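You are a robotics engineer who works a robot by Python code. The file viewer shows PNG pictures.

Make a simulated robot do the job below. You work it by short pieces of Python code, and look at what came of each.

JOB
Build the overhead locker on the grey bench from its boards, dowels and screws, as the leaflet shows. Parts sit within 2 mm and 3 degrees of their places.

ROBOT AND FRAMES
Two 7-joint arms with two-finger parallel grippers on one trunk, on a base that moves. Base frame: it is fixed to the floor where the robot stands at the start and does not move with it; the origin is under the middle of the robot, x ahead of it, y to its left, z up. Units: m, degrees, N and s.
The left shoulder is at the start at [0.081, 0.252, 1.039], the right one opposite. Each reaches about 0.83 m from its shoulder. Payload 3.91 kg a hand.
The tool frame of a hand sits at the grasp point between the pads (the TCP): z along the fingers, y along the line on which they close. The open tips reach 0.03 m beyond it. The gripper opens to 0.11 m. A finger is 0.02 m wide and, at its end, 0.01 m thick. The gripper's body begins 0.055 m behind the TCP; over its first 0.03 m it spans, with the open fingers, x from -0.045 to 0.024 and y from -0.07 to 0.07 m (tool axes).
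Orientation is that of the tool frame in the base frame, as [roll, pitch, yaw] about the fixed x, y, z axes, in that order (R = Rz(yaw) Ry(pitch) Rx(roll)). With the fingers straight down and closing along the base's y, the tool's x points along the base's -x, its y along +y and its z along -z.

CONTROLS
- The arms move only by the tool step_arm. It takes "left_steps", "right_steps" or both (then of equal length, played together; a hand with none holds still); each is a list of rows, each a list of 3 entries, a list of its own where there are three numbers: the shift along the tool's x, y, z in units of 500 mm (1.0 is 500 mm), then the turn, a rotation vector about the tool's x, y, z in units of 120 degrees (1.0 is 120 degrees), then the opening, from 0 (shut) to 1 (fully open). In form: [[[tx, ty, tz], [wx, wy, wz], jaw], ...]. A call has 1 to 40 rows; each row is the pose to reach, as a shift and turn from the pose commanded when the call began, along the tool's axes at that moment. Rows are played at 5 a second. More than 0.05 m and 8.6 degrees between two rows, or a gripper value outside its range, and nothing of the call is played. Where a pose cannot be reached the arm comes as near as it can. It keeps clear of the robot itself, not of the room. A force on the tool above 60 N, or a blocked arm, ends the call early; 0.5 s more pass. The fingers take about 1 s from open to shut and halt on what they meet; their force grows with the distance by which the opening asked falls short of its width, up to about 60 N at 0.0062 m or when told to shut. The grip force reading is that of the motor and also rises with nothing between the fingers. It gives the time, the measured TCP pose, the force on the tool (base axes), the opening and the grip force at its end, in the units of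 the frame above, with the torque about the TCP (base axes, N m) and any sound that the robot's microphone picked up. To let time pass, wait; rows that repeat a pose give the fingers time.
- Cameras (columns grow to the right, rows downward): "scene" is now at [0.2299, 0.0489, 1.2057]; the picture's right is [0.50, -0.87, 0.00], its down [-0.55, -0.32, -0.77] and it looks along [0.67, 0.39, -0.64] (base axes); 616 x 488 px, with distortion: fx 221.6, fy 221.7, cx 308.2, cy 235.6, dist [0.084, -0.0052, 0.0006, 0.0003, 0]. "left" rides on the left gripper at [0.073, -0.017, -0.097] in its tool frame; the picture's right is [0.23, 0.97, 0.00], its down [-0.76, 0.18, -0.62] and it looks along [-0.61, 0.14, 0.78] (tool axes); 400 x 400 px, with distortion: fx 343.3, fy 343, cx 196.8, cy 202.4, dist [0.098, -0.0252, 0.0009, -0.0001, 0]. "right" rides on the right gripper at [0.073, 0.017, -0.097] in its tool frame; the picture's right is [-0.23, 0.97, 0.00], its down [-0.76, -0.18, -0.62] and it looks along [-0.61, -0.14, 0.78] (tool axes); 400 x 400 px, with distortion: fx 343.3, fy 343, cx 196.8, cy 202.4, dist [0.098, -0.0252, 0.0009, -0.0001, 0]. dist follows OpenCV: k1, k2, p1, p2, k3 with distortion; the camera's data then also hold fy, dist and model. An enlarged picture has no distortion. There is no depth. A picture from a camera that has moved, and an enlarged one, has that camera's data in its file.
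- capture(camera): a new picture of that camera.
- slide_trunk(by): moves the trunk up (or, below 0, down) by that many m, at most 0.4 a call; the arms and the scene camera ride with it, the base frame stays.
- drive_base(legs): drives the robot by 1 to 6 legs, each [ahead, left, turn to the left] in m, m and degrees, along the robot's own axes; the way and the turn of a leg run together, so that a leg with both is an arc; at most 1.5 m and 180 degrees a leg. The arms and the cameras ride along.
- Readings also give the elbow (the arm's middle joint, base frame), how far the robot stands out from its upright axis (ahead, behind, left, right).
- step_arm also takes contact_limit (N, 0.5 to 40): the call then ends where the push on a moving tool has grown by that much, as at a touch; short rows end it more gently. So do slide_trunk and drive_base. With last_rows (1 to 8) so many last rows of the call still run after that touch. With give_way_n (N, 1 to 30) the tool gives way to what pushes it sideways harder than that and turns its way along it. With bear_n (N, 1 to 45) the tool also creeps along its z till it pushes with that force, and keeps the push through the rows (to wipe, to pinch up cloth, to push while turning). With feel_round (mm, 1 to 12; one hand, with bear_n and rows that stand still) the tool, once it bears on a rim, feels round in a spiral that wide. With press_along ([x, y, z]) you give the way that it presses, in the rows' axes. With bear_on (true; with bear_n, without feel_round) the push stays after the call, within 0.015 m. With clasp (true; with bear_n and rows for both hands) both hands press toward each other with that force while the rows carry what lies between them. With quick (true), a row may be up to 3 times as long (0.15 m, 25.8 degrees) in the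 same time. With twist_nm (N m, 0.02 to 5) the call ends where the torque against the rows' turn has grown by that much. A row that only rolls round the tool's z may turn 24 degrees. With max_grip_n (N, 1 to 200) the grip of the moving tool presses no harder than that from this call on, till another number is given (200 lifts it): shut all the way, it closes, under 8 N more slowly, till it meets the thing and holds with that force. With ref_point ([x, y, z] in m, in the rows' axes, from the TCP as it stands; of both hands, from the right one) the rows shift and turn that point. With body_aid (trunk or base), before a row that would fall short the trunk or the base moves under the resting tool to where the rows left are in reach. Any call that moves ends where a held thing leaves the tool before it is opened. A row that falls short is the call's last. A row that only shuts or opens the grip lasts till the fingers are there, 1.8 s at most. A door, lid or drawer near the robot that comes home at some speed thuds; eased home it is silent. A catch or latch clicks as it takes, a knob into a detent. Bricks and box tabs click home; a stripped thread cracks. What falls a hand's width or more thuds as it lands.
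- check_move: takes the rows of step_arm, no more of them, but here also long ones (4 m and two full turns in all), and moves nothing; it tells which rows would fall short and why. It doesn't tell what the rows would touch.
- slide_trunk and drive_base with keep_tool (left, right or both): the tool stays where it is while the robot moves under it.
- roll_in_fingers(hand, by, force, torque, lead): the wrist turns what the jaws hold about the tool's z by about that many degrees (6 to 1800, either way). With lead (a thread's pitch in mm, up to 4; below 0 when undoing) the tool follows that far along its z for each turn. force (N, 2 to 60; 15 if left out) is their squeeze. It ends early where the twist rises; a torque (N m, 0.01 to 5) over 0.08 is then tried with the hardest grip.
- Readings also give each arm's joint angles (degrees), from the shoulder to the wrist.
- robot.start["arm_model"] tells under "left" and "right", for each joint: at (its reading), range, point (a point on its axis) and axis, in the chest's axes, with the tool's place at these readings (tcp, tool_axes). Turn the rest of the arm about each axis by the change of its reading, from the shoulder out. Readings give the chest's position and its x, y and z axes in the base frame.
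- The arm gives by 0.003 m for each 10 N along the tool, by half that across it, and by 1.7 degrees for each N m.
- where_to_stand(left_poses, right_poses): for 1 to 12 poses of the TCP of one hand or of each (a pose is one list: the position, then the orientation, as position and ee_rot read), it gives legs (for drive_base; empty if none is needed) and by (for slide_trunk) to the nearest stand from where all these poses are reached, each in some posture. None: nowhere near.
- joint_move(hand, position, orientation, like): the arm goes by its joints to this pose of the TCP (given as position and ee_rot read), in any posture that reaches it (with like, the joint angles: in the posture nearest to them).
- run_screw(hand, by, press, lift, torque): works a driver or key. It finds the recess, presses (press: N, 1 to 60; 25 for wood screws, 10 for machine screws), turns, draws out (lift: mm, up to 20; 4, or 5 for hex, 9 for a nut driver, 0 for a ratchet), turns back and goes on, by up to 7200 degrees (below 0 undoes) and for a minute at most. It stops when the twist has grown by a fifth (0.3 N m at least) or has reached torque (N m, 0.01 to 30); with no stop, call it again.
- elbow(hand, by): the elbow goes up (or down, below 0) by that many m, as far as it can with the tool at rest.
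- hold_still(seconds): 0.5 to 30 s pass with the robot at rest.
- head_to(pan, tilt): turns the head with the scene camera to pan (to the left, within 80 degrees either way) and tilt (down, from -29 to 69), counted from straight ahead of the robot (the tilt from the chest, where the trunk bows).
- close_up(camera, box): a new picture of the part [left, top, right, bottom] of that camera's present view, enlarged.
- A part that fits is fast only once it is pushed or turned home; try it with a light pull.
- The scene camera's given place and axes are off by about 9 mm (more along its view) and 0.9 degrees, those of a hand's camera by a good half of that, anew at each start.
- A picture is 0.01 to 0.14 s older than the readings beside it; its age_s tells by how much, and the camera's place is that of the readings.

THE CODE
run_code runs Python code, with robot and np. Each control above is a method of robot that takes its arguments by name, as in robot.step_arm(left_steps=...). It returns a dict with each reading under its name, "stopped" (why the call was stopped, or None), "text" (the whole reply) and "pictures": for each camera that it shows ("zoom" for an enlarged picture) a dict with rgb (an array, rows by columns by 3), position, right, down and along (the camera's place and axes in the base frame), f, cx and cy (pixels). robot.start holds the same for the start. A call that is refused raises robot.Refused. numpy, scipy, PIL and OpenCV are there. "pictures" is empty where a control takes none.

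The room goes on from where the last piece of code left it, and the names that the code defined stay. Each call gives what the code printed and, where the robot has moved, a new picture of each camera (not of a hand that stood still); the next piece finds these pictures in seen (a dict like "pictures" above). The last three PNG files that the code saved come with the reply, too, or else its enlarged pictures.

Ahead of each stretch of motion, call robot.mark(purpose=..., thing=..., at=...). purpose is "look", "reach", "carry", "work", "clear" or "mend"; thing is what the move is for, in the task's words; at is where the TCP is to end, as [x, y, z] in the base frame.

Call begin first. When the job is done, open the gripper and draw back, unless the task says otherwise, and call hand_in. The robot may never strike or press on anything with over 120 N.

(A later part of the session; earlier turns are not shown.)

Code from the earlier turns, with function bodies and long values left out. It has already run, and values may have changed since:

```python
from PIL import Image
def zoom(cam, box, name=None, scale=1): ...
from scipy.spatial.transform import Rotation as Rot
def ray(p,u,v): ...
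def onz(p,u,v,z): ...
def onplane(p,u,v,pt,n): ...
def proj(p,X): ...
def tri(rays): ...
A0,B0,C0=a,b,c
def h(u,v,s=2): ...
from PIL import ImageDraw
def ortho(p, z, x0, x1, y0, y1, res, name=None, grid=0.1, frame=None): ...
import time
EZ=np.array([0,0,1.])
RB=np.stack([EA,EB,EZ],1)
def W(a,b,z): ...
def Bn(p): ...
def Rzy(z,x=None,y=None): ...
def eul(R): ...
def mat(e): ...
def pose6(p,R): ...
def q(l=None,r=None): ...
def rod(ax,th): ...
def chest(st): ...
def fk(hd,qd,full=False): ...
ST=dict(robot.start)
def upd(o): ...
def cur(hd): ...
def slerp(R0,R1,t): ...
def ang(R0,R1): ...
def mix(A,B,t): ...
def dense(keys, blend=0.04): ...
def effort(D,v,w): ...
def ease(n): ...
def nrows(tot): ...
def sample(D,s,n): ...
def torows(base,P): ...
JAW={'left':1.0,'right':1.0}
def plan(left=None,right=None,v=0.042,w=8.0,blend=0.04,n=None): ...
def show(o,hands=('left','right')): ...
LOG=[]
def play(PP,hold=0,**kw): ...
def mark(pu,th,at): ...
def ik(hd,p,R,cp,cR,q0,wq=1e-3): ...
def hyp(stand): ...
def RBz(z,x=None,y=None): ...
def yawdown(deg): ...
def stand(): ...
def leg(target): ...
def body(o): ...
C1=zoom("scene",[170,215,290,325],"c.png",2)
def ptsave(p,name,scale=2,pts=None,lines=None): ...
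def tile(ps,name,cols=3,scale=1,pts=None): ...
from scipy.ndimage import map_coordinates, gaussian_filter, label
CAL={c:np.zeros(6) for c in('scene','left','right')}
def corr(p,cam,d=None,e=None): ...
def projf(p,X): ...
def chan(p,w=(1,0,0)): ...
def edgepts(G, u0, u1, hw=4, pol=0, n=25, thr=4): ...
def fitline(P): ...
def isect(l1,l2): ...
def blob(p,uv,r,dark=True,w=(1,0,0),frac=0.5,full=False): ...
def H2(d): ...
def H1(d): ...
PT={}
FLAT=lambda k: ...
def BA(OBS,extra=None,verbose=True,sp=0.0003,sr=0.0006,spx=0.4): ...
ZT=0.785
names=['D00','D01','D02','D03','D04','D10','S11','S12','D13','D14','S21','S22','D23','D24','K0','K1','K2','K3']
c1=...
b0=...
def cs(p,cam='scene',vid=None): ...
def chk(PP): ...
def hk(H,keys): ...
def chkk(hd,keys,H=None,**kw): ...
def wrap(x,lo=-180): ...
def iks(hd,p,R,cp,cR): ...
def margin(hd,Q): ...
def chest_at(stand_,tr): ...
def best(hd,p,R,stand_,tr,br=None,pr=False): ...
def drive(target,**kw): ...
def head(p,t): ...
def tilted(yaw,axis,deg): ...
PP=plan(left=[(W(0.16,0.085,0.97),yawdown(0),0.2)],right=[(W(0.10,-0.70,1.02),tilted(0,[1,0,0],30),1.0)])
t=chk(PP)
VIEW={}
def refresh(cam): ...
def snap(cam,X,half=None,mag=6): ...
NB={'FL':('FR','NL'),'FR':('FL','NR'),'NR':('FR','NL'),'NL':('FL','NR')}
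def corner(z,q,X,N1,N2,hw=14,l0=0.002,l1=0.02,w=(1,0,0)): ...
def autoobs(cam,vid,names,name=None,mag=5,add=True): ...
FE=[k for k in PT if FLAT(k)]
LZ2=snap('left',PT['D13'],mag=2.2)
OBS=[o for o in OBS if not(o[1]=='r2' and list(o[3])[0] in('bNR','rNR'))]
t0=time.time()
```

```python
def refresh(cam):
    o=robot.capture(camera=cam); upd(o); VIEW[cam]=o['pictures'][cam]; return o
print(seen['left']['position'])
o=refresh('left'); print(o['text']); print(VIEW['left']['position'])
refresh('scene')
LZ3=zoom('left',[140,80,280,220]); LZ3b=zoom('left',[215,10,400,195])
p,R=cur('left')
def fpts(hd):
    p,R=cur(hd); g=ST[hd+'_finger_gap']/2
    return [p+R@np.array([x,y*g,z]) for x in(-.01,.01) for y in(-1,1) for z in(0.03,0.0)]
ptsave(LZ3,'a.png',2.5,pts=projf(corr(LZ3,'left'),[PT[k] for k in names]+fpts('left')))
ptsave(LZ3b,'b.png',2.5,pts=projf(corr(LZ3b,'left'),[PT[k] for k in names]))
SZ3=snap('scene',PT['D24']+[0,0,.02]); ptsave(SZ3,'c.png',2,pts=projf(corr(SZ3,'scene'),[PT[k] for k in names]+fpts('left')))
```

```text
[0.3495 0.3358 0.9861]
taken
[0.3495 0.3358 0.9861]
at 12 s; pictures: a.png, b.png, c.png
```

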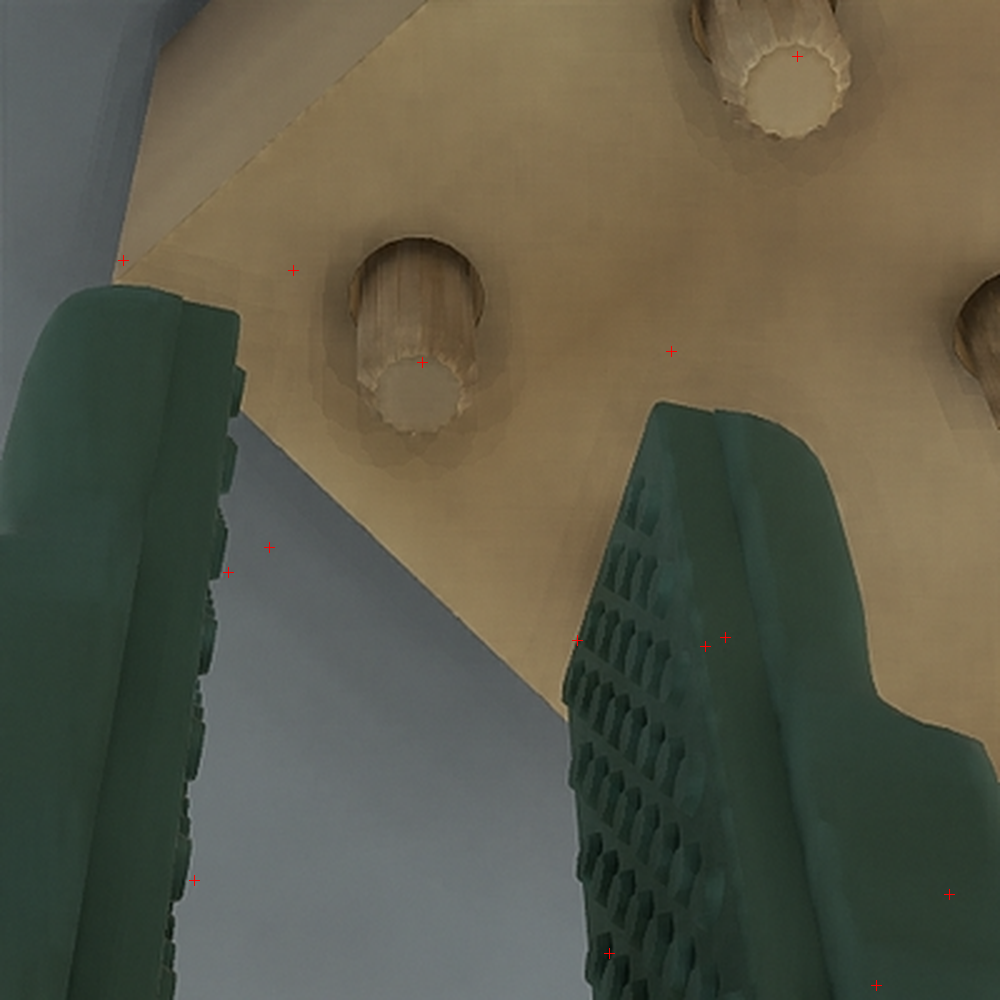

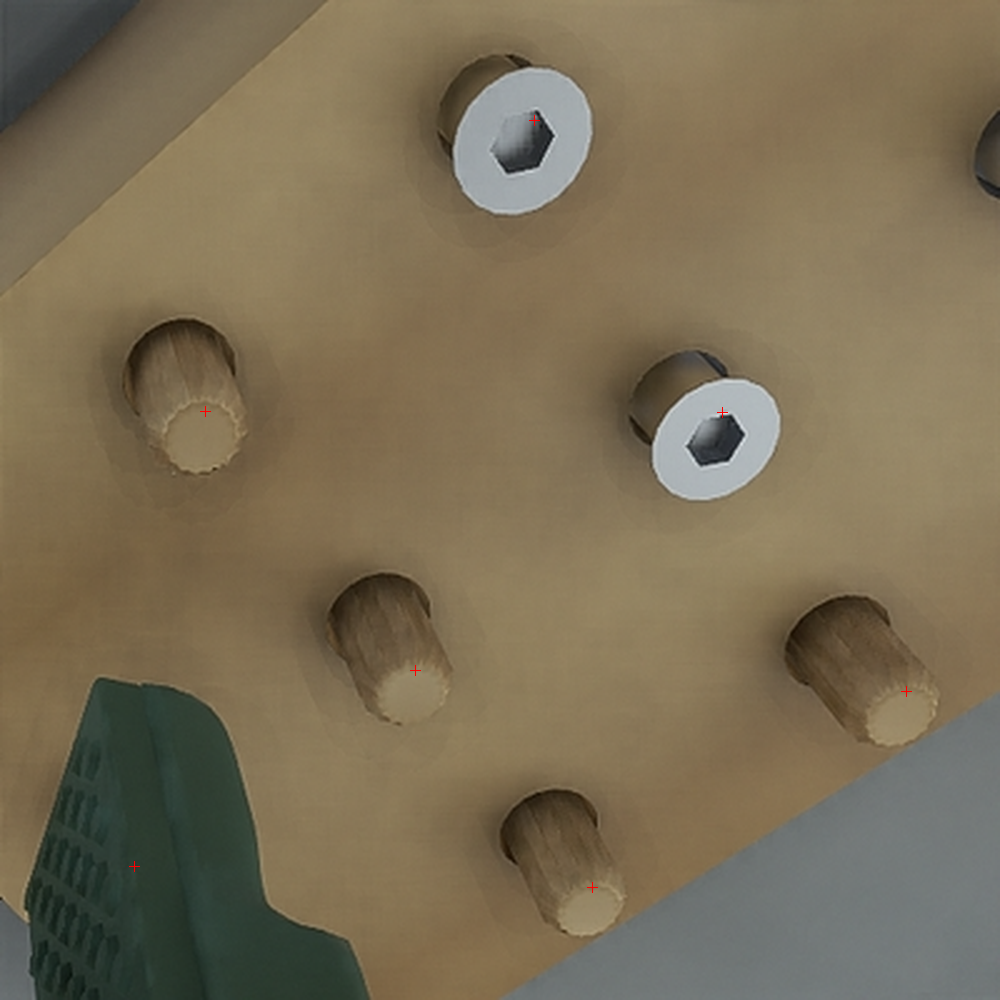

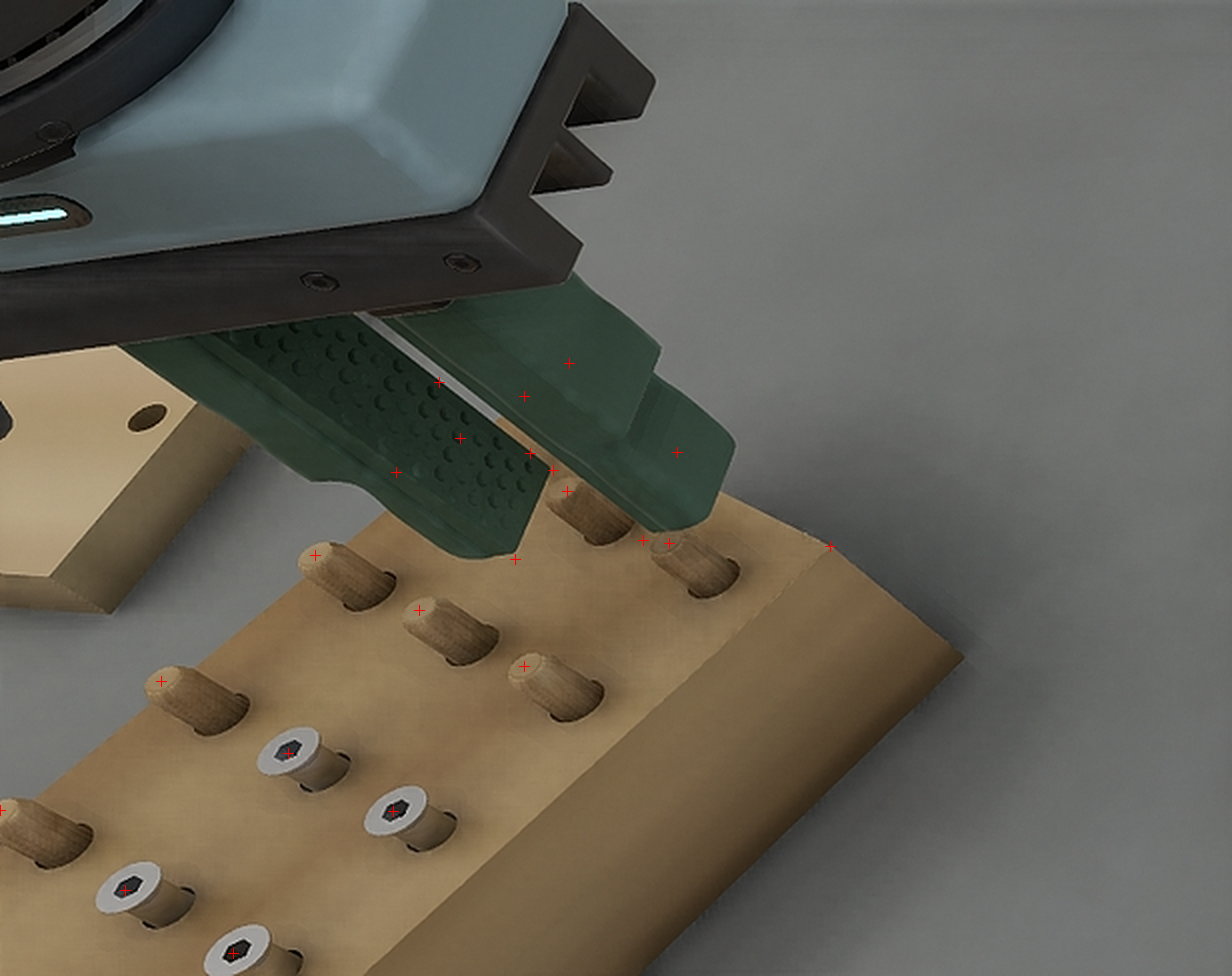

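```python
from scipy.sparse import lil_matrix
SIG={}   # view -> stand id
for v in('s0','l0'): SIG[v]=0
for v in('s1','l1','r1'): SIG[v]=1
STID=2
TOBS=[]  # (cam,vid,pic,hand pose,gap,{(sx,sy):uv})
def normxy(p,uv):
    o,r=ray(p,*uv); A=np.stack([p['right'],p['down'],p['along']],1); c=np.linalg.solve(A,r); return c[:2]/c[2]
def onA(p):
    A=np.stack([p['right'],p['down'],p['along']],1).astype(float); U,_,Vt=np.linalg.svd(A); return U@Vt
FING=np.array([0.009,0.0006,0.0297])
def BA(extra=None,sp=0.0003,sr=0.0005,spx=0.4,fixcal=False):
    global ZT,VE,FING
    cams=['scene','left','right']; names=sorted({k for _,_,_,d in OBS for k in d}); ix={k:i for i,k in enumerate(names)}
    vids=sorted({o[1] for o in OBS}|{o[1] for o in TOBS}); sids=sorted({SIG.get(v,STID) for v in vids}-{STID})
    rows=[]
    for cam,vid,p,d in OBS:
        for k,uv in d.items(): rows.append((cams.index(cam),vids.index(vid),ix[k],np.array(p['position']),onA(p),normxy(p,uv),p['f']/(spx*max(1,p['f']/1000)),None,k,p['f']))
    for cam,vid,p,(hp,hR),gap,d in TOBS:
        for (sx,sy),uv in d.items(): rows.append((cams.index(cam),vids.index(vid),-1,np.array(p['position']),onA(p),normxy(p,uv),p['f']/(2.5*spx*max(1,p['f']/1000)),(hp,hR,gap,sx,sy),str((sx,sy)),p['f']))
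    ci=np.array([r[0] for r in rows]);vi=np.array([r[1] for r in rows]);pi=np.array([r[2] for r in rows]);P0=np.array([r[3] for r in rows]);A0=np.array([r[4] for r in rows]);XY=np.array([r[5] for r in rows]);wt=np.array([r[6] for r in rows])
    si=np.array([sids.index(SIG.get(vids[v],STID)) if SIG.get(vids[v],STID)!=STID else -1 for v in vi]); T=np.where(pi<0)[0]
    n0=22;n1=n0+3*len(names);n2=n1+6*len(vids);n3=n2+3*len(sids)
    x0=np.concatenate([CAL[c] for c in cams]+[[ZT],FING]+[PT[k] for k in names]+[np.zeros(n3-n1)])
    pri=np.array([.005,.006,.015,.009,.009,.009]+[.003,.003,.005,.006,.006,.006]*2); fl=[ix[k] for k in names if FLAT(k)]
    def f(x,det=False):
        C=x[:18].reshape(3,6);P=x[n0:n1].reshape(-1,3);E=x[n1:n2].reshape(-1,6);Sx=np.vstack([x[n2:].reshape(-1,3),np.zeros(3)])
        X=P[pi].copy(); s=Sx[si]; X[:,0],X[:,1]=X[:,0]+s[:,0]-s[:,2]*X[:,1],X[:,1]+s[:,1]+s[:,2]*X[:,0]
        e=E[vi].copy()
        for t in T:
            hp,hR,gap,sx,sy=rows[t][7]; X[t]=hp+hR@np.array([sx*x[19],sy*(gap/2+x[20]),x[21]])
            if ci[t]>0: e[t]*=0
        Q=X-P0-e[:,:3]; Q=Q-np.cross(e[:,3:],Q); Q=np.einsum('nij,ni->nj',A0,Q)-C[ci,:3]
        Q=np.einsum('nij,ni->nj',Rot.from_rotvec(C[:,3:]).as_matrix()[ci],Q); r=Q[:,:2]/Q[:,2:]-XY
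        if det: return r
        out=[(r*wt[:,None]).ravel(),(P[fl,2]-x[18])/1e-4,(E/np.array([sp]*3+[sr]*3)).ravel(),(Sx[:-1]/[.0012,.0012,.0012]).ravel(),x[:18]/pri,(x[19:22]-[.009,.0006,.0297])/[.002,.001,.0005]]
        if extra: out.append(extra(dict(zip(names,P)),x[18]))
        return np.concatenate(out)
    x=x0
    for it in range(6):
        r=f(x); J=np.stack([(f(x+1e-6*np.eye(1,len(x),i)[0])-r)/1e-6 for i in range(len(x))],1)
        w=1/np.sqrt(1+(r/2)**2); w[2*len(rows):]=1
        Hs=J.T@(J*w[:,None]); x=x-np.linalg.solve(Hs+1e-3*np.eye(len(x)),J.T@(w*r))
    sd=np.sqrt(np.diag(np.linalg.inv(Hs+1e-3*np.eye(len(x)))))
    for i,c in enumerate(cams):
        CAL[c]=x[6*i:6*i+6].copy(); print(c,(CAL[c][:3]*1e3).round(2),np.degrees(CAL[c][3:]).round(3),'sd',(sd[6*i:6*i+3]*1e3).round(2),np.degrees(sd[6*i+3:6*i+6]).round(3))
    ZT=x[18];FING=x[19:22].copy();print('ZT',round(ZT,5),sd[18].round(5),'fing',FING,'rms',np.sqrt(np.mean(f(x)**2)).round(2))
    for k in names: PT[k]=x[n0+3*ix[k]:n0+3*ix[k]+3].copy()
    VE=dict(zip(vids,x[n1:n2].reshape(-1,6)))
    print('big',[(vids[r[1]],r[8],(e*r[9]).round(1).tolist()) for r,e in zip(rows,f(x,True)) if np.abs(e*r[6]).max()>3.5])
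    print('views',{v:(e[:3]@RB*1e3).round(1).tolist() for v,e in VE.items()},'stands',(x[n2:].reshape(-1,3)*1e3).round(1).tolist())
def HH(d,s): return {k:np.array(h(*v,s)) for k,v in d.items()}
OBS.append(('left','l3',LZ3,HH({'D24':(420,395),'D23':(792,93),'K2':(113,285)},2.5)))
OBS.append(('left','l3',LZ3b,HH({'D23':(199,436),'S22':(522,141),'S12':(716,439),'D13':(413,695),'D02':(900,717),'D03':(590,910)},2.5)))
OBS.append(('scene','s2',SZ3,HH({'S12':(288,751),'S22':(395,811),'S11':(128,887),'S21':(237,951),'K2':(830,546)},2)))
TOBS.append(('left','l3',LZ3,cur('left'),0.022,HH({(1,-1):(239,313),(1,1):(657,402),(-1,1):(564,682)},2.5)))
TOBS.append(('scene','s2',SZ3,cur('left'),0.022,HH({(1,1):(515,553),(-1,1):(549,470)},2)))
refresh('right')
RF1=zoom('right',[20,150,90,220]);RF2=zoom('right',[300,90,370,160]); pr,Rr=cur('right')
SR1=snap('scene',pr+Rr@np.array([0,0.055,0.03])); SR2=snap('scene',pr+Rr@np.array([0,-0.055,0.03]))
LF1=None
tile([RF1,RF2],'a.png',2,2,pts=[projf(corr(z,'right'),fpts('right')) for z in(RF1,RF2)])
tile([SR1,SR2],'b.png',2,1.5,pts=[projf(corr(z,'scene'),fpts('right')) for z in(SR1,SR2)])
t0=time.time();BA();print(time.time()-t0)
for k in('D24','D23','hbf','hbn','K2'): print(k,Bn(PT[k]))
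```

```text
scene [ -4.52  -6.57 -23.4 ] [ 0.197 -0.119 -0.686] sd [0.63 0.66 0.77] [0.05  0.054 0.052]
left [0.94 2.16 2.51] [ 0.221 -0.228  0.053] sd [0.2  0.36 0.66] [0.079 0.071 0.068]
right [7.45 0.94 1.9 ] [0.778 0.099 0.061] sd [0.9  1.14 0.85] [0.088 0.072 0.066]
ZT 0.79663 0.00067 fing [0.0098 0.001  0.0296] rms 0.87
big [('s0', 'rFR', [-2.2, -0.3]), ('s1', 'tNL', [-0.0, -1.8]), ('l0', 'rNL', [-1.8, -1.0])]
views {'l0': [-0.2, 0.2, -0.1], 'l1': [0.4, -0.3, -0.0], 'l2': [0.6, 0.1, 0.4], 'l3': [-0.4, -0.2, -0.1], 'r1': [-0.4, 0.3, -0.0], 'r2': [0.4, -0.2, -0.1], 's0': [0.2, -0.2, 0.1], 's1': [-0.0, 0.1, -0.1], 's2': [-0.2, 0.1, 0.0]} stands [[-0.0, 0.1, 0.1], [0.7, -0.5, -0.0]]
0.7264754772186279
D24 [0.1598 0.0987 0.84  ]
D23 [0.1314 0.1087 0.8408]
hbf [ 0.2229 -0.464   0.7966]
hbn [ 0.153  -0.4654  0.7966]
K2 [0.1681 0.0793 0.8271]
at 12 s; pictures: a.png, b.png
```

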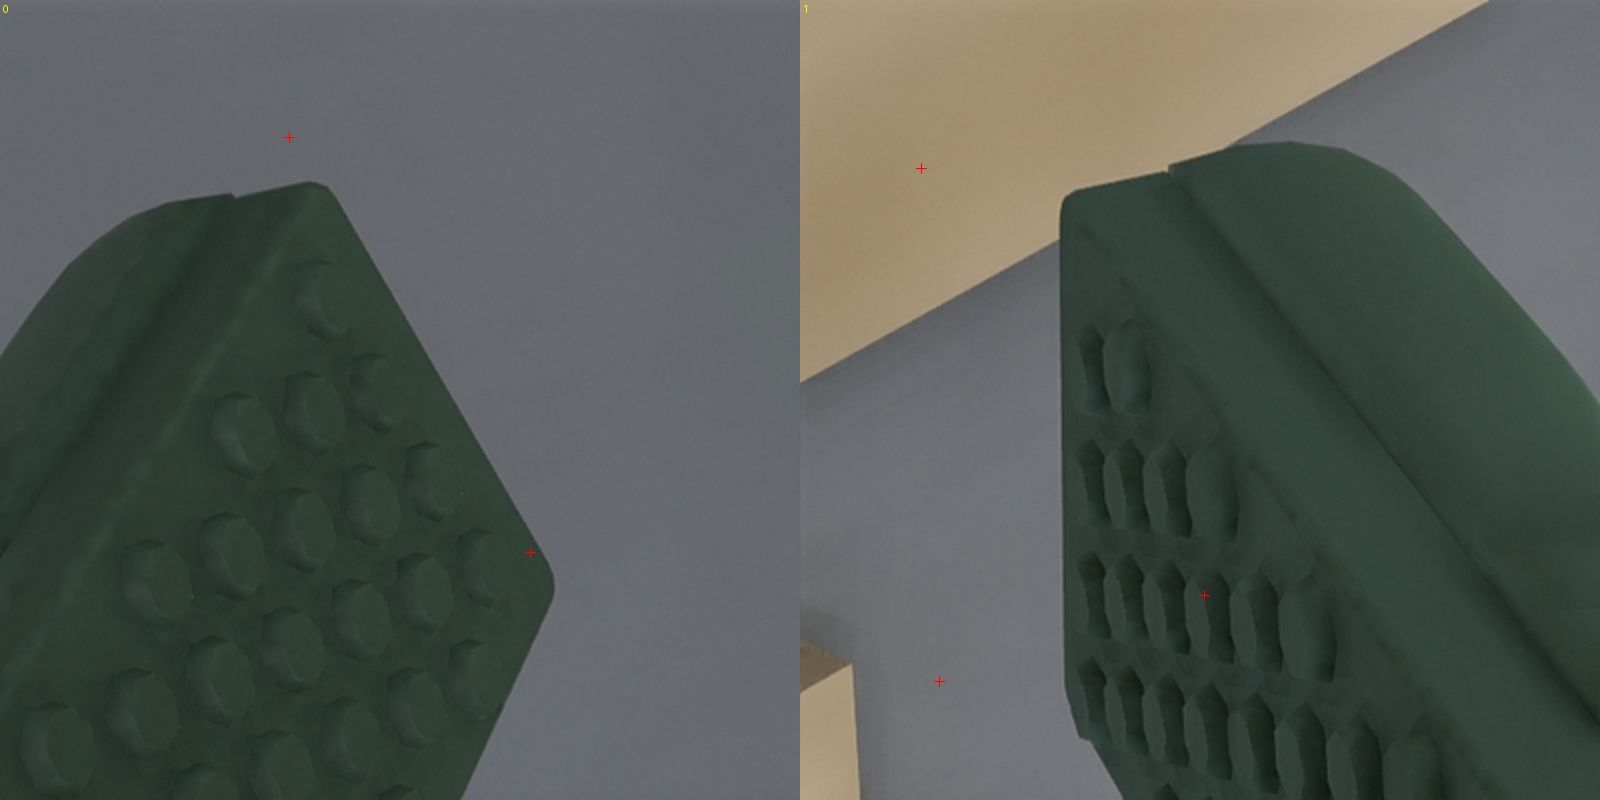

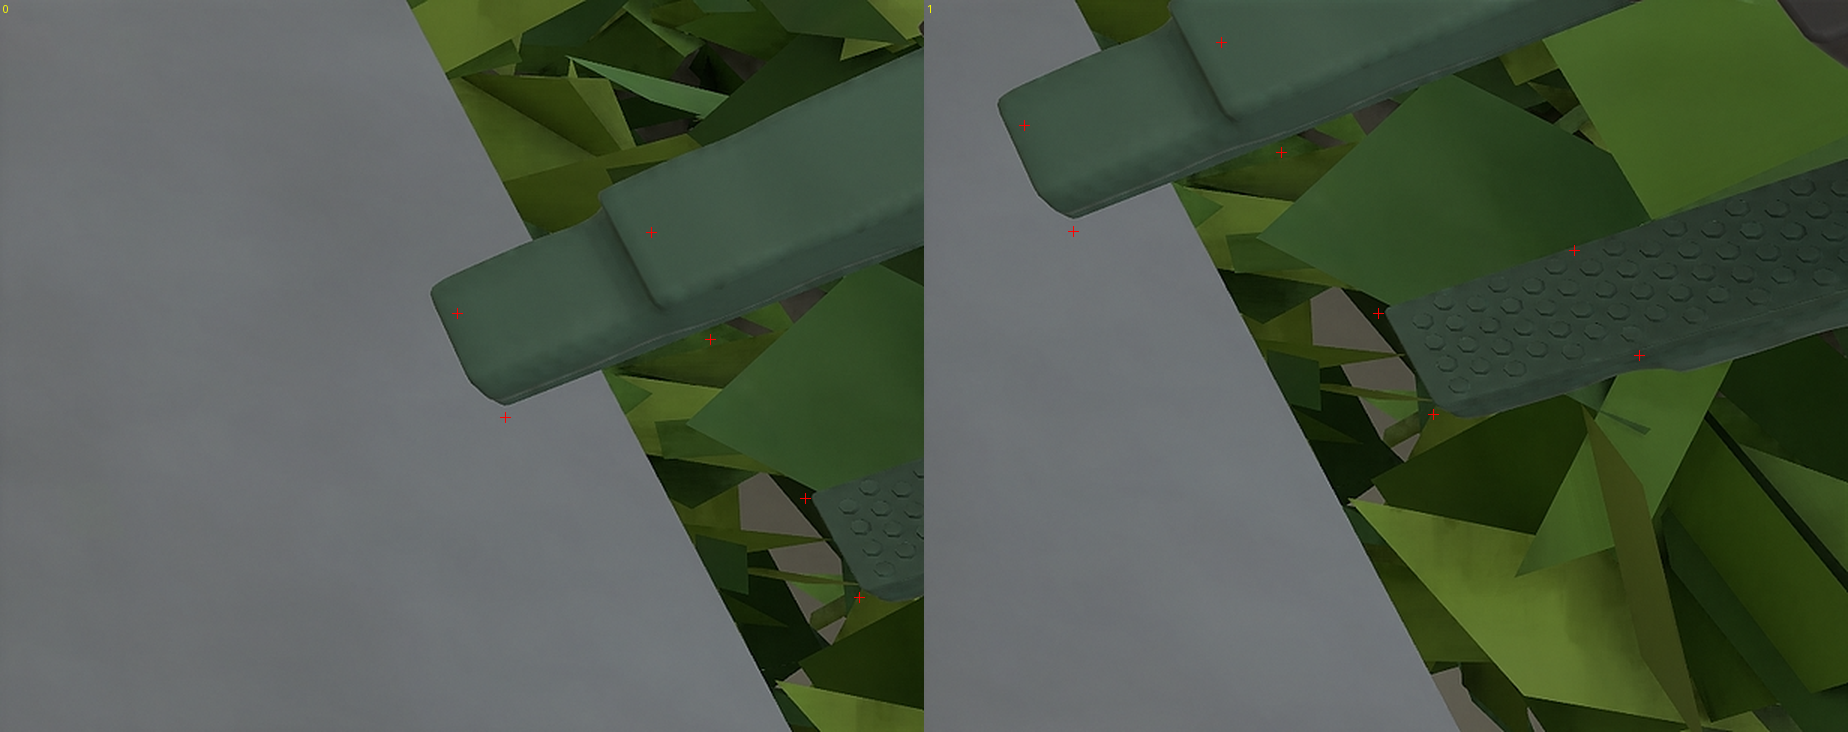

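```python
TOBS.append(('right','r2',RF1,cur('right'),0.110,HH({(1,-1):(323,180),(-1,-1):(558,588)},2)))
TOBS.append(('right','r2',RF2,cur('right'),0.110,HH({(1,1):(263,190),(-1,1):(266,705)},2)))
TOBS.append(('scene','s2',SR2,cur('right'),0.110,HH({(-1,-1):(461,311),(1,-1):(513,408)},1.5)))
BA()
for k in('D24','D23','hbf','hbn','K2'): print(k,Bn(PT[k]))
```

```text
scene [ -3.32  -6.74 -23.87] [ 0.159 -0.156 -0.686] sd [0.44 0.55 0.52] [0.049 0.038 0.029]
left [1.03 1.93 2.96] [ 0.179 -0.254  0.017] sd [0.17 0.34 0.57] [0.067 0.056 0.043]
right [3.73 0.5  3.45] [0.696 0.31  0.12 ] sd [0.18 0.34 0.45] [0.062 0.054 0.041]
ZT 0.79529 0.00056 fing [0.0098 0.001  0.0297] rms 0.9
big [('s0', 'rFR', [-2.2, -0.3]), ('s1', 'tNL', [-0.0, -2.0]), ('l0', 'rNL', [-1.8, -1.1])]
views {'l0': [-0.2, 0.1, -0.1], 'l1': [0.5, -0.5, 0.0], 'l2': [0.5, 0.3, 0.3], 'l3': [-0.5, -0.1, -0.2], 'r1': [-0.4, 0.6, 0.1], 'r2': [0.5, -0.1, 0.2], 's0': [0.2, -0.1, 0.1], 's1': [-0.1, 0.0, 0.0], 's2': [-0.1, -0.0, -0.1]} stands [[0.2, -0.2, 0.3], [1.1, -0.7, 0.1]]
D24 [0.1601 0.099  0.839 ]
D23 [0.1316 0.1091 0.8398]
hbf [ 0.2236 -0.4654  0.7952]
hbn [ 0.1535 -0.4669  0.7952]
K2 [0.1684 0.0795 0.826 ]
at 12 s; pictures: none, as the robot has not moved
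```

```python
def grip(hd,j,n=1,**kw):
    o=upd(robot.step_arm(**{hd+'_steps':[[[0,0,0],[0,0,0],j]]*n},**kw)); JAW[hd]=j; show(o,(hd,)); return o
X=onz(corr(LZ3,'left'),*h(420,395,2.5),0.839); print(Bn(X))
o=play(plan(left=[(X+[0,0,0.020],yawdown(15))],v=0.015),hold=1)
o=grip('left',0.0)
refresh('left'); z=zoom('left',[140,80,280,220]); ptsave(z,'a.png',2,pts=projf(corr(z,'left'),[X]))
refresh('scene'); z=snap('scene',X); ptsave(z,'b.png',1.5)
```

```text
[0.1607 0.0992 0.839 ]
t 13.1 stopped: None
left B [0.1636 0.099  0.8587] rpyB [-179.8    0.  -165. ] F [ 0.1 -0.3  0.2] T [0.01 0.01 0.01] gap 0.0219 gf 0.0 q [111.7, 78.6, -100.1, 98.7, -93.1, 75.5, -144.7] elb [-0.128  0.176  1.124]
left joints allow a turn about the tool's z of: [20.0, -310.0]
t 13.6 stopped: None
left B [0.1636 0.0988 0.8586] rpyB [-179.8    0.  -165. ] F [ 0.3 -0.5 -0.1] T [ 0.02 -0.    0.01] gap 0.0059 gf 60.3 q [111.7, 78.6, -100.1, 98.8, -93.1, 75.5, -144.7] elb [-0.128  0.176  1.124]
left joints allow a turn about the tool's z of: [20.0, -310.0]
at 14 s; pictures: scene, left, a.png, b.png
```

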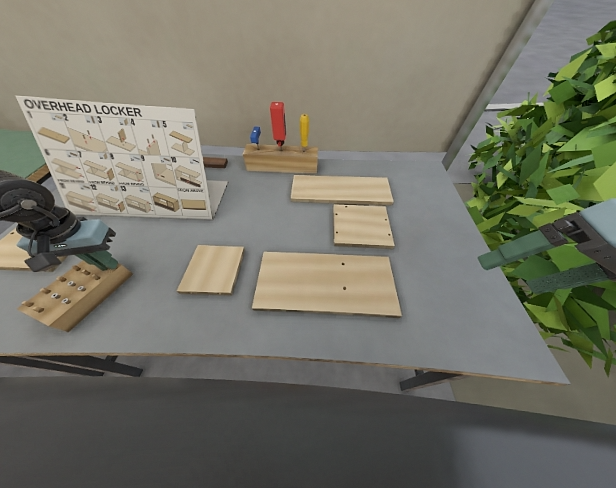

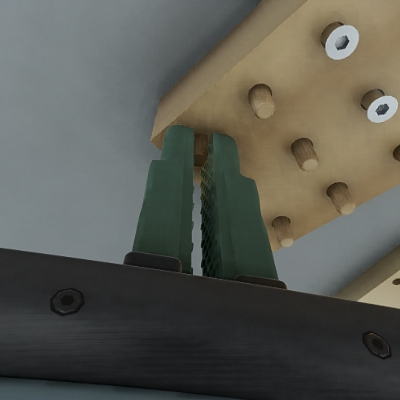

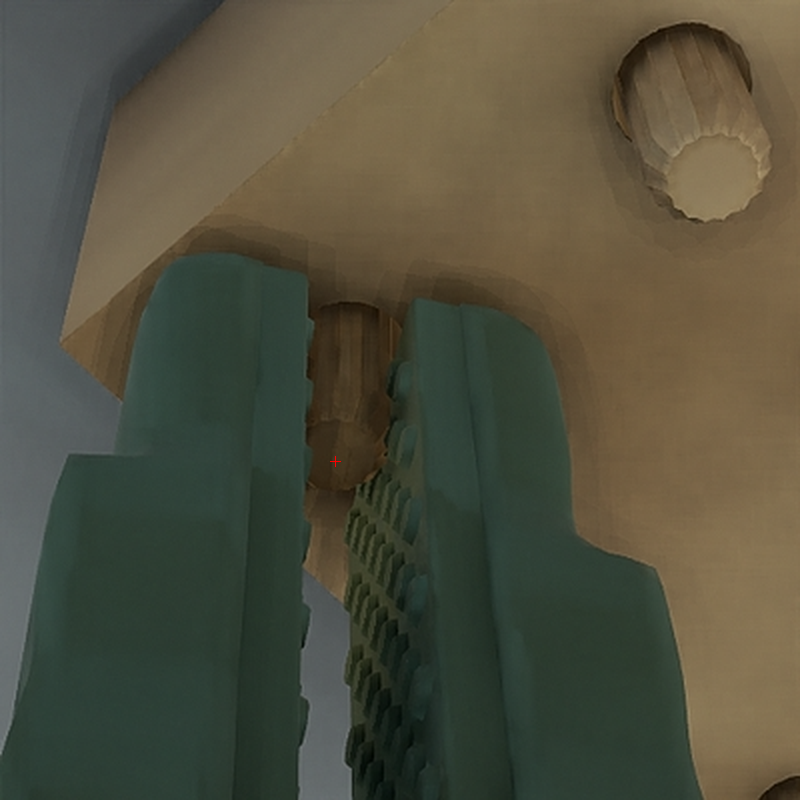

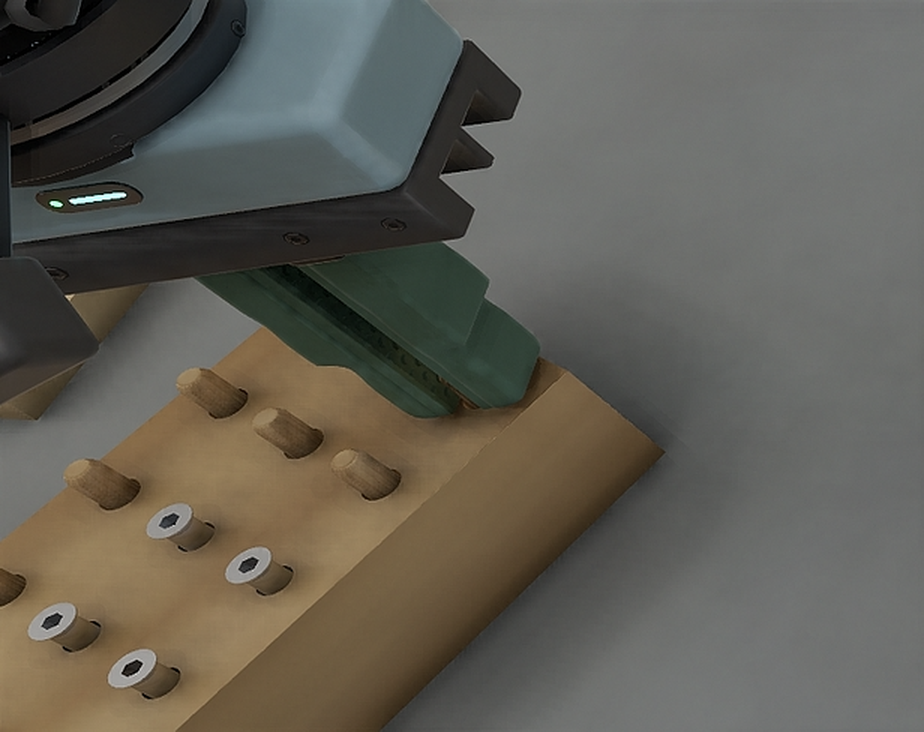

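```python
CMD={'left':(W(0.1625,0.0997,0.8591),yawdown(15)),'right':cur('right')}
def sync(hd): CMD[hd]=cur(hd)
def plan(left=None,right=None,v=0.042,w=8.0,blend=0.04,n=None):
    T={}
    for hd,keys in(('left',left),('right',right)):
        if keys is None: continue
        p,R=CMD[hd]; ks=[(p,R,JAW[hd])]
        for k in keys:
            k=list(k)+[None]*(3-len(k))
            ks.append(tuple([ks[-1][0] if k[0] is None else np.array(k[0],float), ks[-1][1] if k[1] is None else k[1], ks[-1][2] if k[2] is None else k[2]]+k[3:]))
        D=dense(ks,blend); T[hd]=(D,effort(D,v,w))
    N=max([nrows(s[-1]) for D,s in T.values()]+[n or 1])
    return {hd:sample(D,s,N) for hd,(D,s) in T.items()}
def chk(PP):
    kw={}
    for hd,P in PP.items():
        if len(P)>40: P=[P[i] for i in np.round(np.linspace(0,len(P)-1,40)).astype(int)]
        kw[hd+'_steps']=torows(CMD[hd],P)
    try: o=robot.check_move(**kw); return o['text'].replace('; with body_aid the robot looks for a place from which the rows are in reach','').replace(' (1 is at the shoulder)','')
    except robot.Refused as e: return 'refused '+str(e)
def play(PP,hold=0,check=True,**kw):
    if check:
        t=chk(PP)
        if 'every row' not in t: print('NOT PLAYED:',t); raise RuntimeError('check')
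    N=len(next(iter(PP.values()))); PP={hd:P+[P[-1]]*hold for hd,P in PP.items()}; N+=hold; i=0
    nch=int(np.ceil(N/40)); sz=int(np.ceil(N/nch))
    while i<N:
        args={hd+'_steps':torows(CMD[hd],P[i:i+sz]) for hd,P in PP.items()}
        o=upd(robot.step_arm(**args,**kw)); LOG.append({k:v for k,v in o.items() if k!='pictures'})
        j=min(i+sz,N)-1
        for hd,P in PP.items(): CMD[hd]=P[j][:2]; JAW[hd]=P[j][2]
        i+=sz
        if o['stopped']: break
    show(o,tuple(PP))
    for hd in PP:
        p,R=cur(hd); print(' err mm',((p-CMD[hd][0])@RB*1e3).round(1),'deg',(np.degrees(Rot.from_matrix(R@CMD[hd][1].T).as_rotvec())@RB).round(2))
        if o['stopped'] or any(k in kw for k in('bear_n','give_way_n')): sync(hd)
    return o
def drive(target,**kw):
    x,y,hd0=ST['robot x, y, heading']; before={hd:cur(hd) for hd in CMD}
    L=leg(target); o=upd(robot.drive_base(legs=[L],**kw)); print('leg',np.round(L,3),o['stopped']); body(o)
    for hd in CMD: sync(hd)
    return o
Rh=yawdown(15); dl=np.array([0.0029,0,0.050])
tgt=PT['hbf']+[0,0,0.014]-Rh@dl
mark('carry','dowel',tgt-[0,0,0.025])
p0=CMD['left'][0]
o=play(plan(left=[(p0+[0,0,0.055],None,0,0.025),(tgt+[0,0,0.035],Rh,0,0.05),(tgt,Rh,0)]),hold=1)
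```

```text
t 17.6 stopped: None
left B [ 0.2254 -0.465   0.8623] rpyB [-179.8    0.  -165. ] F [-0.5 -0.  -0.1] T [-0.03  0.02  0.03] gap 0.0059 gf 59.7 q [110.6, -1.5, -97.5, 71.5, -93.3, 81.0, -91.7] elb [ 0.11  -0.181  1.1  ]
left joints allow a turn about the tool's z of: [80.0, -260.0]
 err mm [-1.  -0.4  3.1] deg [-0.19 -0.05 -0.  ]
at 18 s; pictures: scene, left
```

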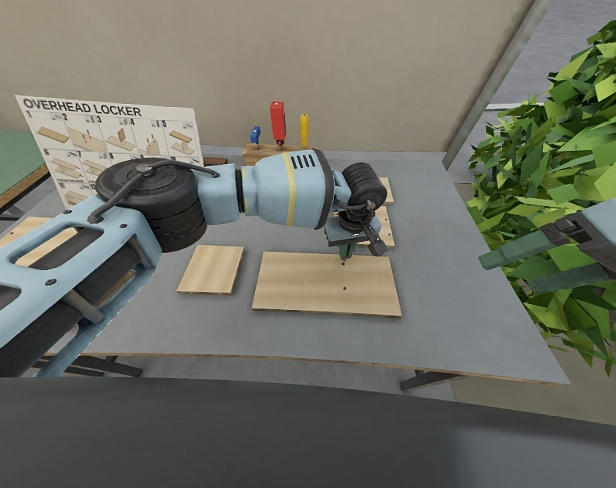

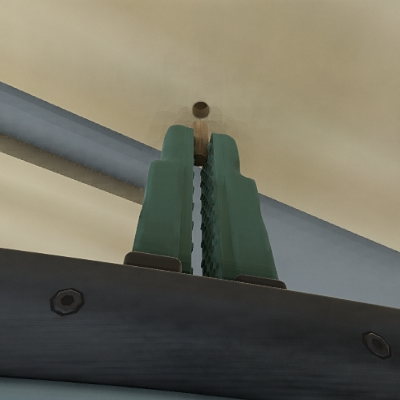

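```python
for c in('scene','left','right'): refresh(c)
p,R=cur('left'); tip=p+R@dl
def circ(X,n,r,k=24):
    n=np.array(n,float)/np.linalg.norm(n); u=np.cross(n,[.3,.5,.8]); u/=np.linalg.norm(u); v=np.cross(n,u)
    return np.array([X+r*(np.cos(t)*u+np.sin(t)*v) for t in np.linspace(0,2*np.pi,k+1)])
def draw(z,curves,name=None,scale=2,pts=None,vid=None):
    q=corr(z,z['cam'],None,VE.get(vid)); im=Image.fromarray(z['rgb']).resize((int(z['rgb'].shape[1]*scale),int(z['rgb'].shape[0]*scale)),Image.LANCZOS); D=ImageDraw.Draw(im)
    for i,c in enumerate(curves):
        uv=(projf(q,c)+.5)*scale-.5; D.line([tuple(x) for x in uv],fill=[(0,255,0),(255,0,0),(0,160,255)][i%3])
    if pts is not None:
        for u,v in (projf(q,pts)+.5)*scale-.5: D.line([(u-4,v),(u+4,v)],fill=(255,0,255)); D.line([(u,v-4),(u,v+4)],fill=(255,0,255))
    if name: im.save(name)
    return {'rgb':np.array(im)}
Z={c:snap(c,(tip+PT['hbf'])/2+[0,0,0.005]) for c in('scene','left','right')}
cv=[circ(PT['hbf'],EZ,0.004),circ(tip-R[:,2]*.0015,R[:,2],0.004),circ(tip-R[:,2]*.03,R[:,2],0.003)]
for c,n in zip(Z,'abc'): draw(Z[c],cv,n+'.png',2.4 if c!='scene' else 2)
```

```text
at 18 s; pictures: a.png, b.png, c.png
```

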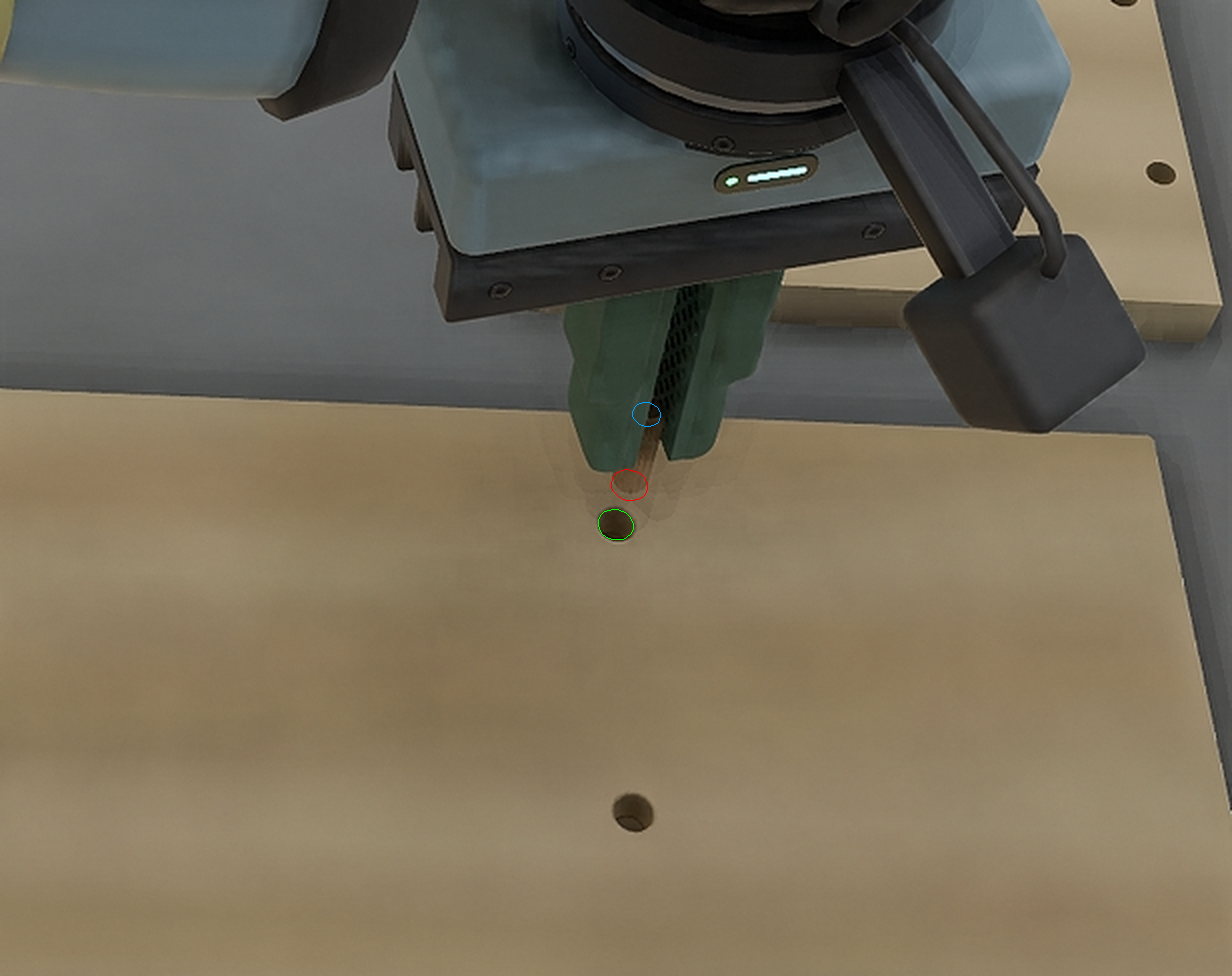

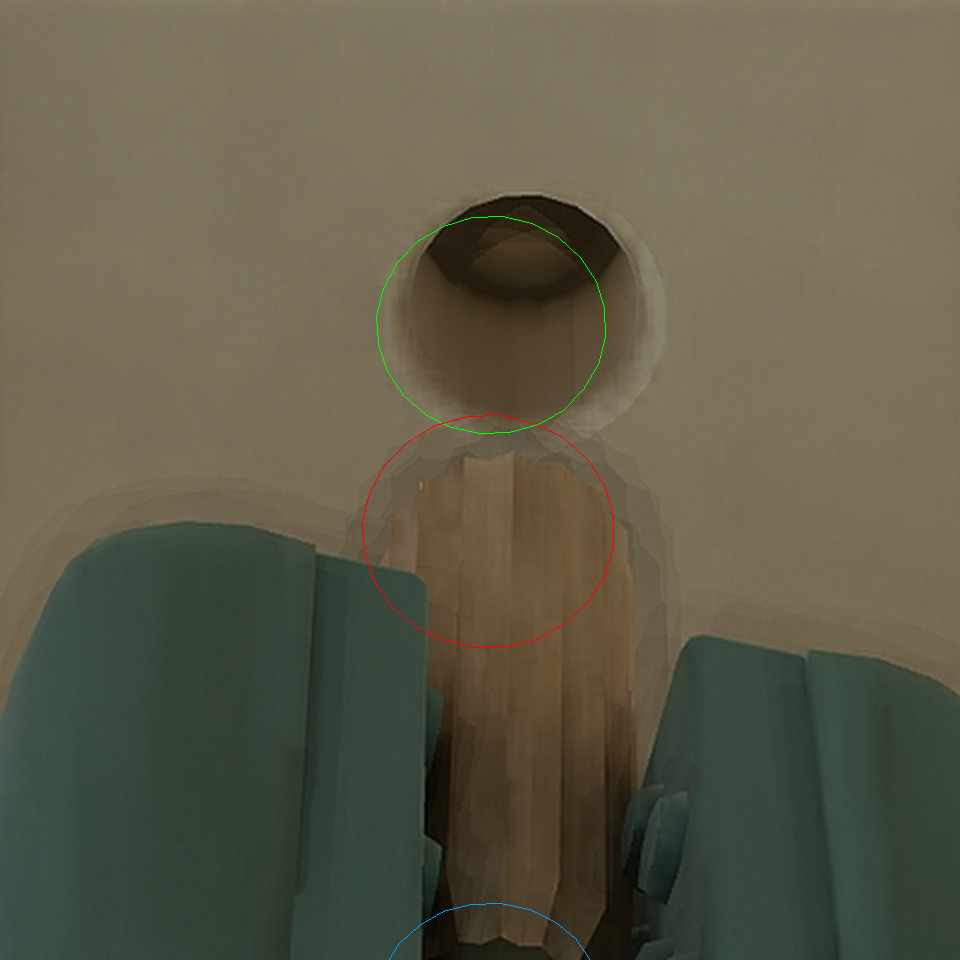

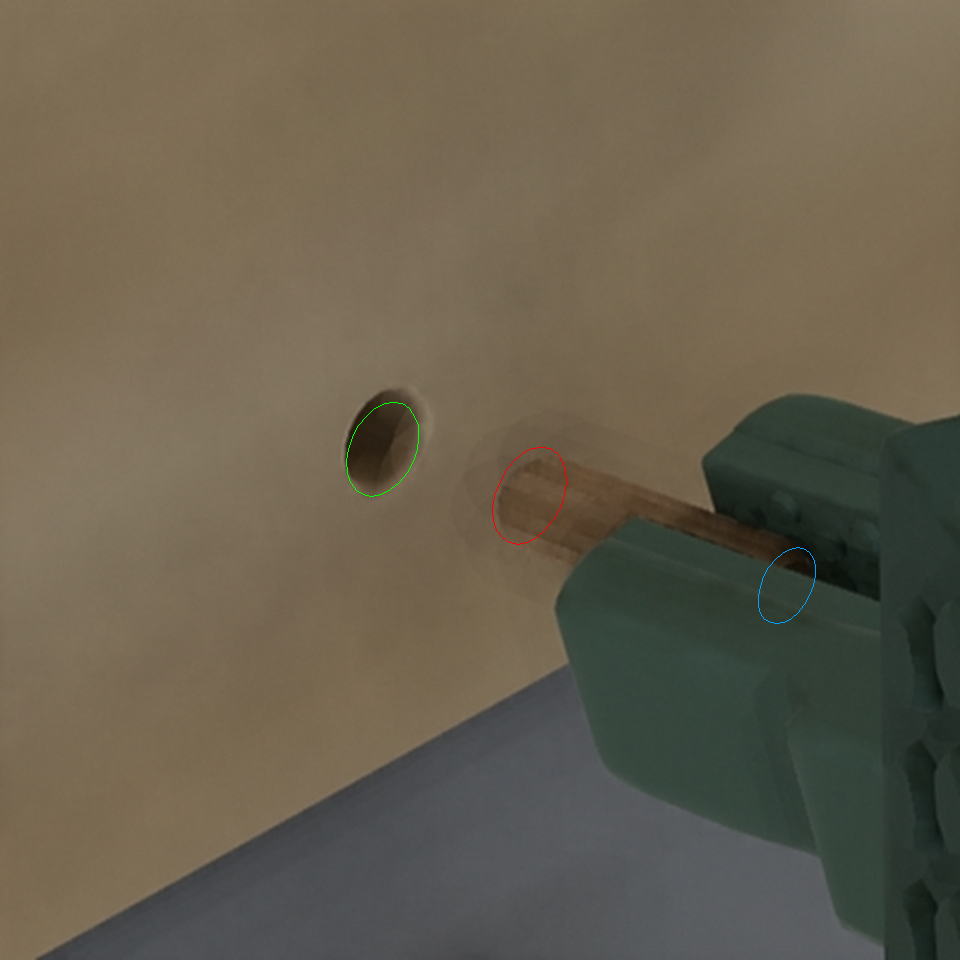

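```python
ql=corr(Z['left'],'left'); qr=corr(Z['right'],'right')
hl=onz(ql,*h(525,315,2.4),ZT); tl=onz(ql,*h(508,570,2.4),tip[2]+.0015)
hr=onz(qr,*h(389,441,2.4),ZT); tr_=onz(qr,*h(533,503,2.4),tip[2]+.0015)
print(Bn(hl),Bn(tl),(hl-tl)@RB); print(Bn(hr),Bn(tr_),(hr-tr_)@RB); print('in tool',R.T@(tl-p))
OBS.append(('left','l4',Z['left'],{'hbf':np.array(h(525,315,2.4))}))
d=(hl-tl); d[2]=0
mark('work','dowel',p+d-[0,0,0.028])
c0=CMD['left'][0]
o=play(plan(left=[(c0+d-[0,0,0.008],None,0,0.004),(c0+d-[0,0,0.018],None,0)],v=0.006),hold=1,contact_limit=10)
print('tip above board',cur('left')[0][2]-0.05-ZT)
```

```text
[ 0.2226 -0.4645  0.7953] [ 0.2234 -0.4648  0.8138] [-0.0008  0.0003 -0.0185]
[ 0.2231 -0.4647  0.7953] [ 0.2234 -0.4657  0.8138] [-0.0003  0.001  -0.0185]
in tool [0.0018 0.0009 0.0485]
t 19.2 stopped: None
left B [ 0.2253 -0.4635  0.8438] rpyB [-179.8    0.  -165. ] F [ 0.1  0.5 -0.2] T [-0.01  0.01  0.02] gap 0.0059 gf 59.6 q [109.0, -1.6, -98.6, 70.9, -94.5, 79.5, -91.9] elb [ 0.112 -0.181  1.088]
left joints allow a turn about the tool's z of: [80.0, -260.0]
 err mm [-0.3  0.9  2.6] deg [-0.19 -0.05 -0.  ]
tip above board -0.0014893890473892668
at 19 s; pictures: scene, left
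```

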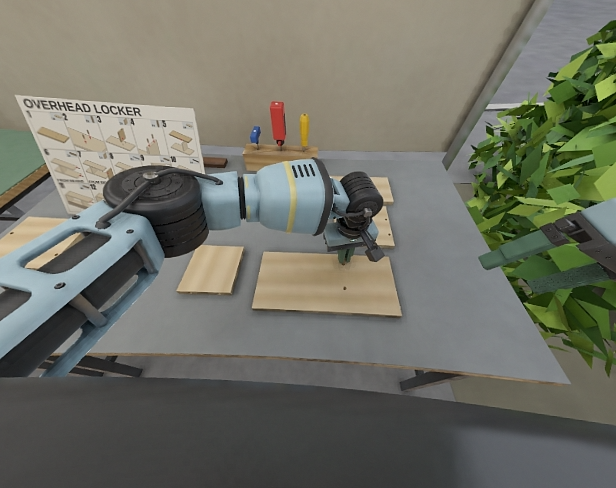

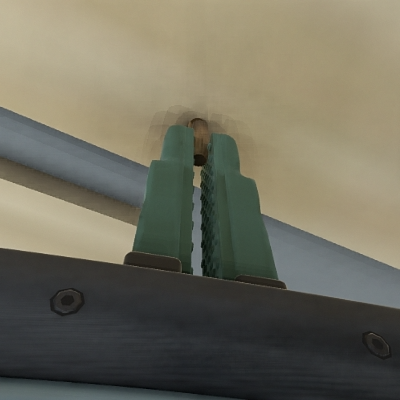

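```python
want=p+d
def dn(hd,dvec,v=0.004,hold=1,**kw):
    o=play(plan(**{hd:[(CMD[hd][0]+np.array(dvec),None)]},v=v),hold=hold,check=False,**kw); return o
e=want-cur('left')[0]; e[2]=0
o=dn('left',e*0.7+[0,0,-0.005],contact_limit=25); print('tip',cur('left')[0][2]-0.05-ZT)
if not o['stopped']:
    o=dn('left',[0,0,-0.005],contact_limit=25); print('tip',cur('left')[0][2]-0.05-ZT)
```

```text
t 20.0 stopped: None
left B [ 0.2251 -0.4641  0.8399] rpyB [-179.7    0.  -165.1] F [1.3 1.9 5.6] T [ 0.    0.   -0.04] gap 0.0059 gf 59.8 q [108.7, -1.7, -98.7, 70.6, -94.8, 79.1, -91.9] elb [ 0.109 -0.182  1.087]
left joints allow a turn about the tool's z of: [80.0, -260.0]
 err mm [-0.   1.2  3.7] deg [-0.29 -0.08 -0.1 ]
tip -0.005389389047389281
t 20.8 stopped: None
left B [ 0.2254 -0.4652  0.8389] rpyB [-179.8    0.  -165.1] F [ 0.5  3.2 11.4] T [ 0.07  0.06 -0.01] gap 0.0059 gf 59.9 q [108.4, -2.0, -98.8, 70.1, -94.9, 79.1, -92.2] elb [ 0.108 -0.184  1.089]
left joints allow a turn about the tool's z of: [80.0, -260.0]
 err mm [0.3 0.1 7.7] deg [-0.19 -0.05 -0.1 ]
tip -0.006389389047389282
at 21 s; pictures: scene, left
```

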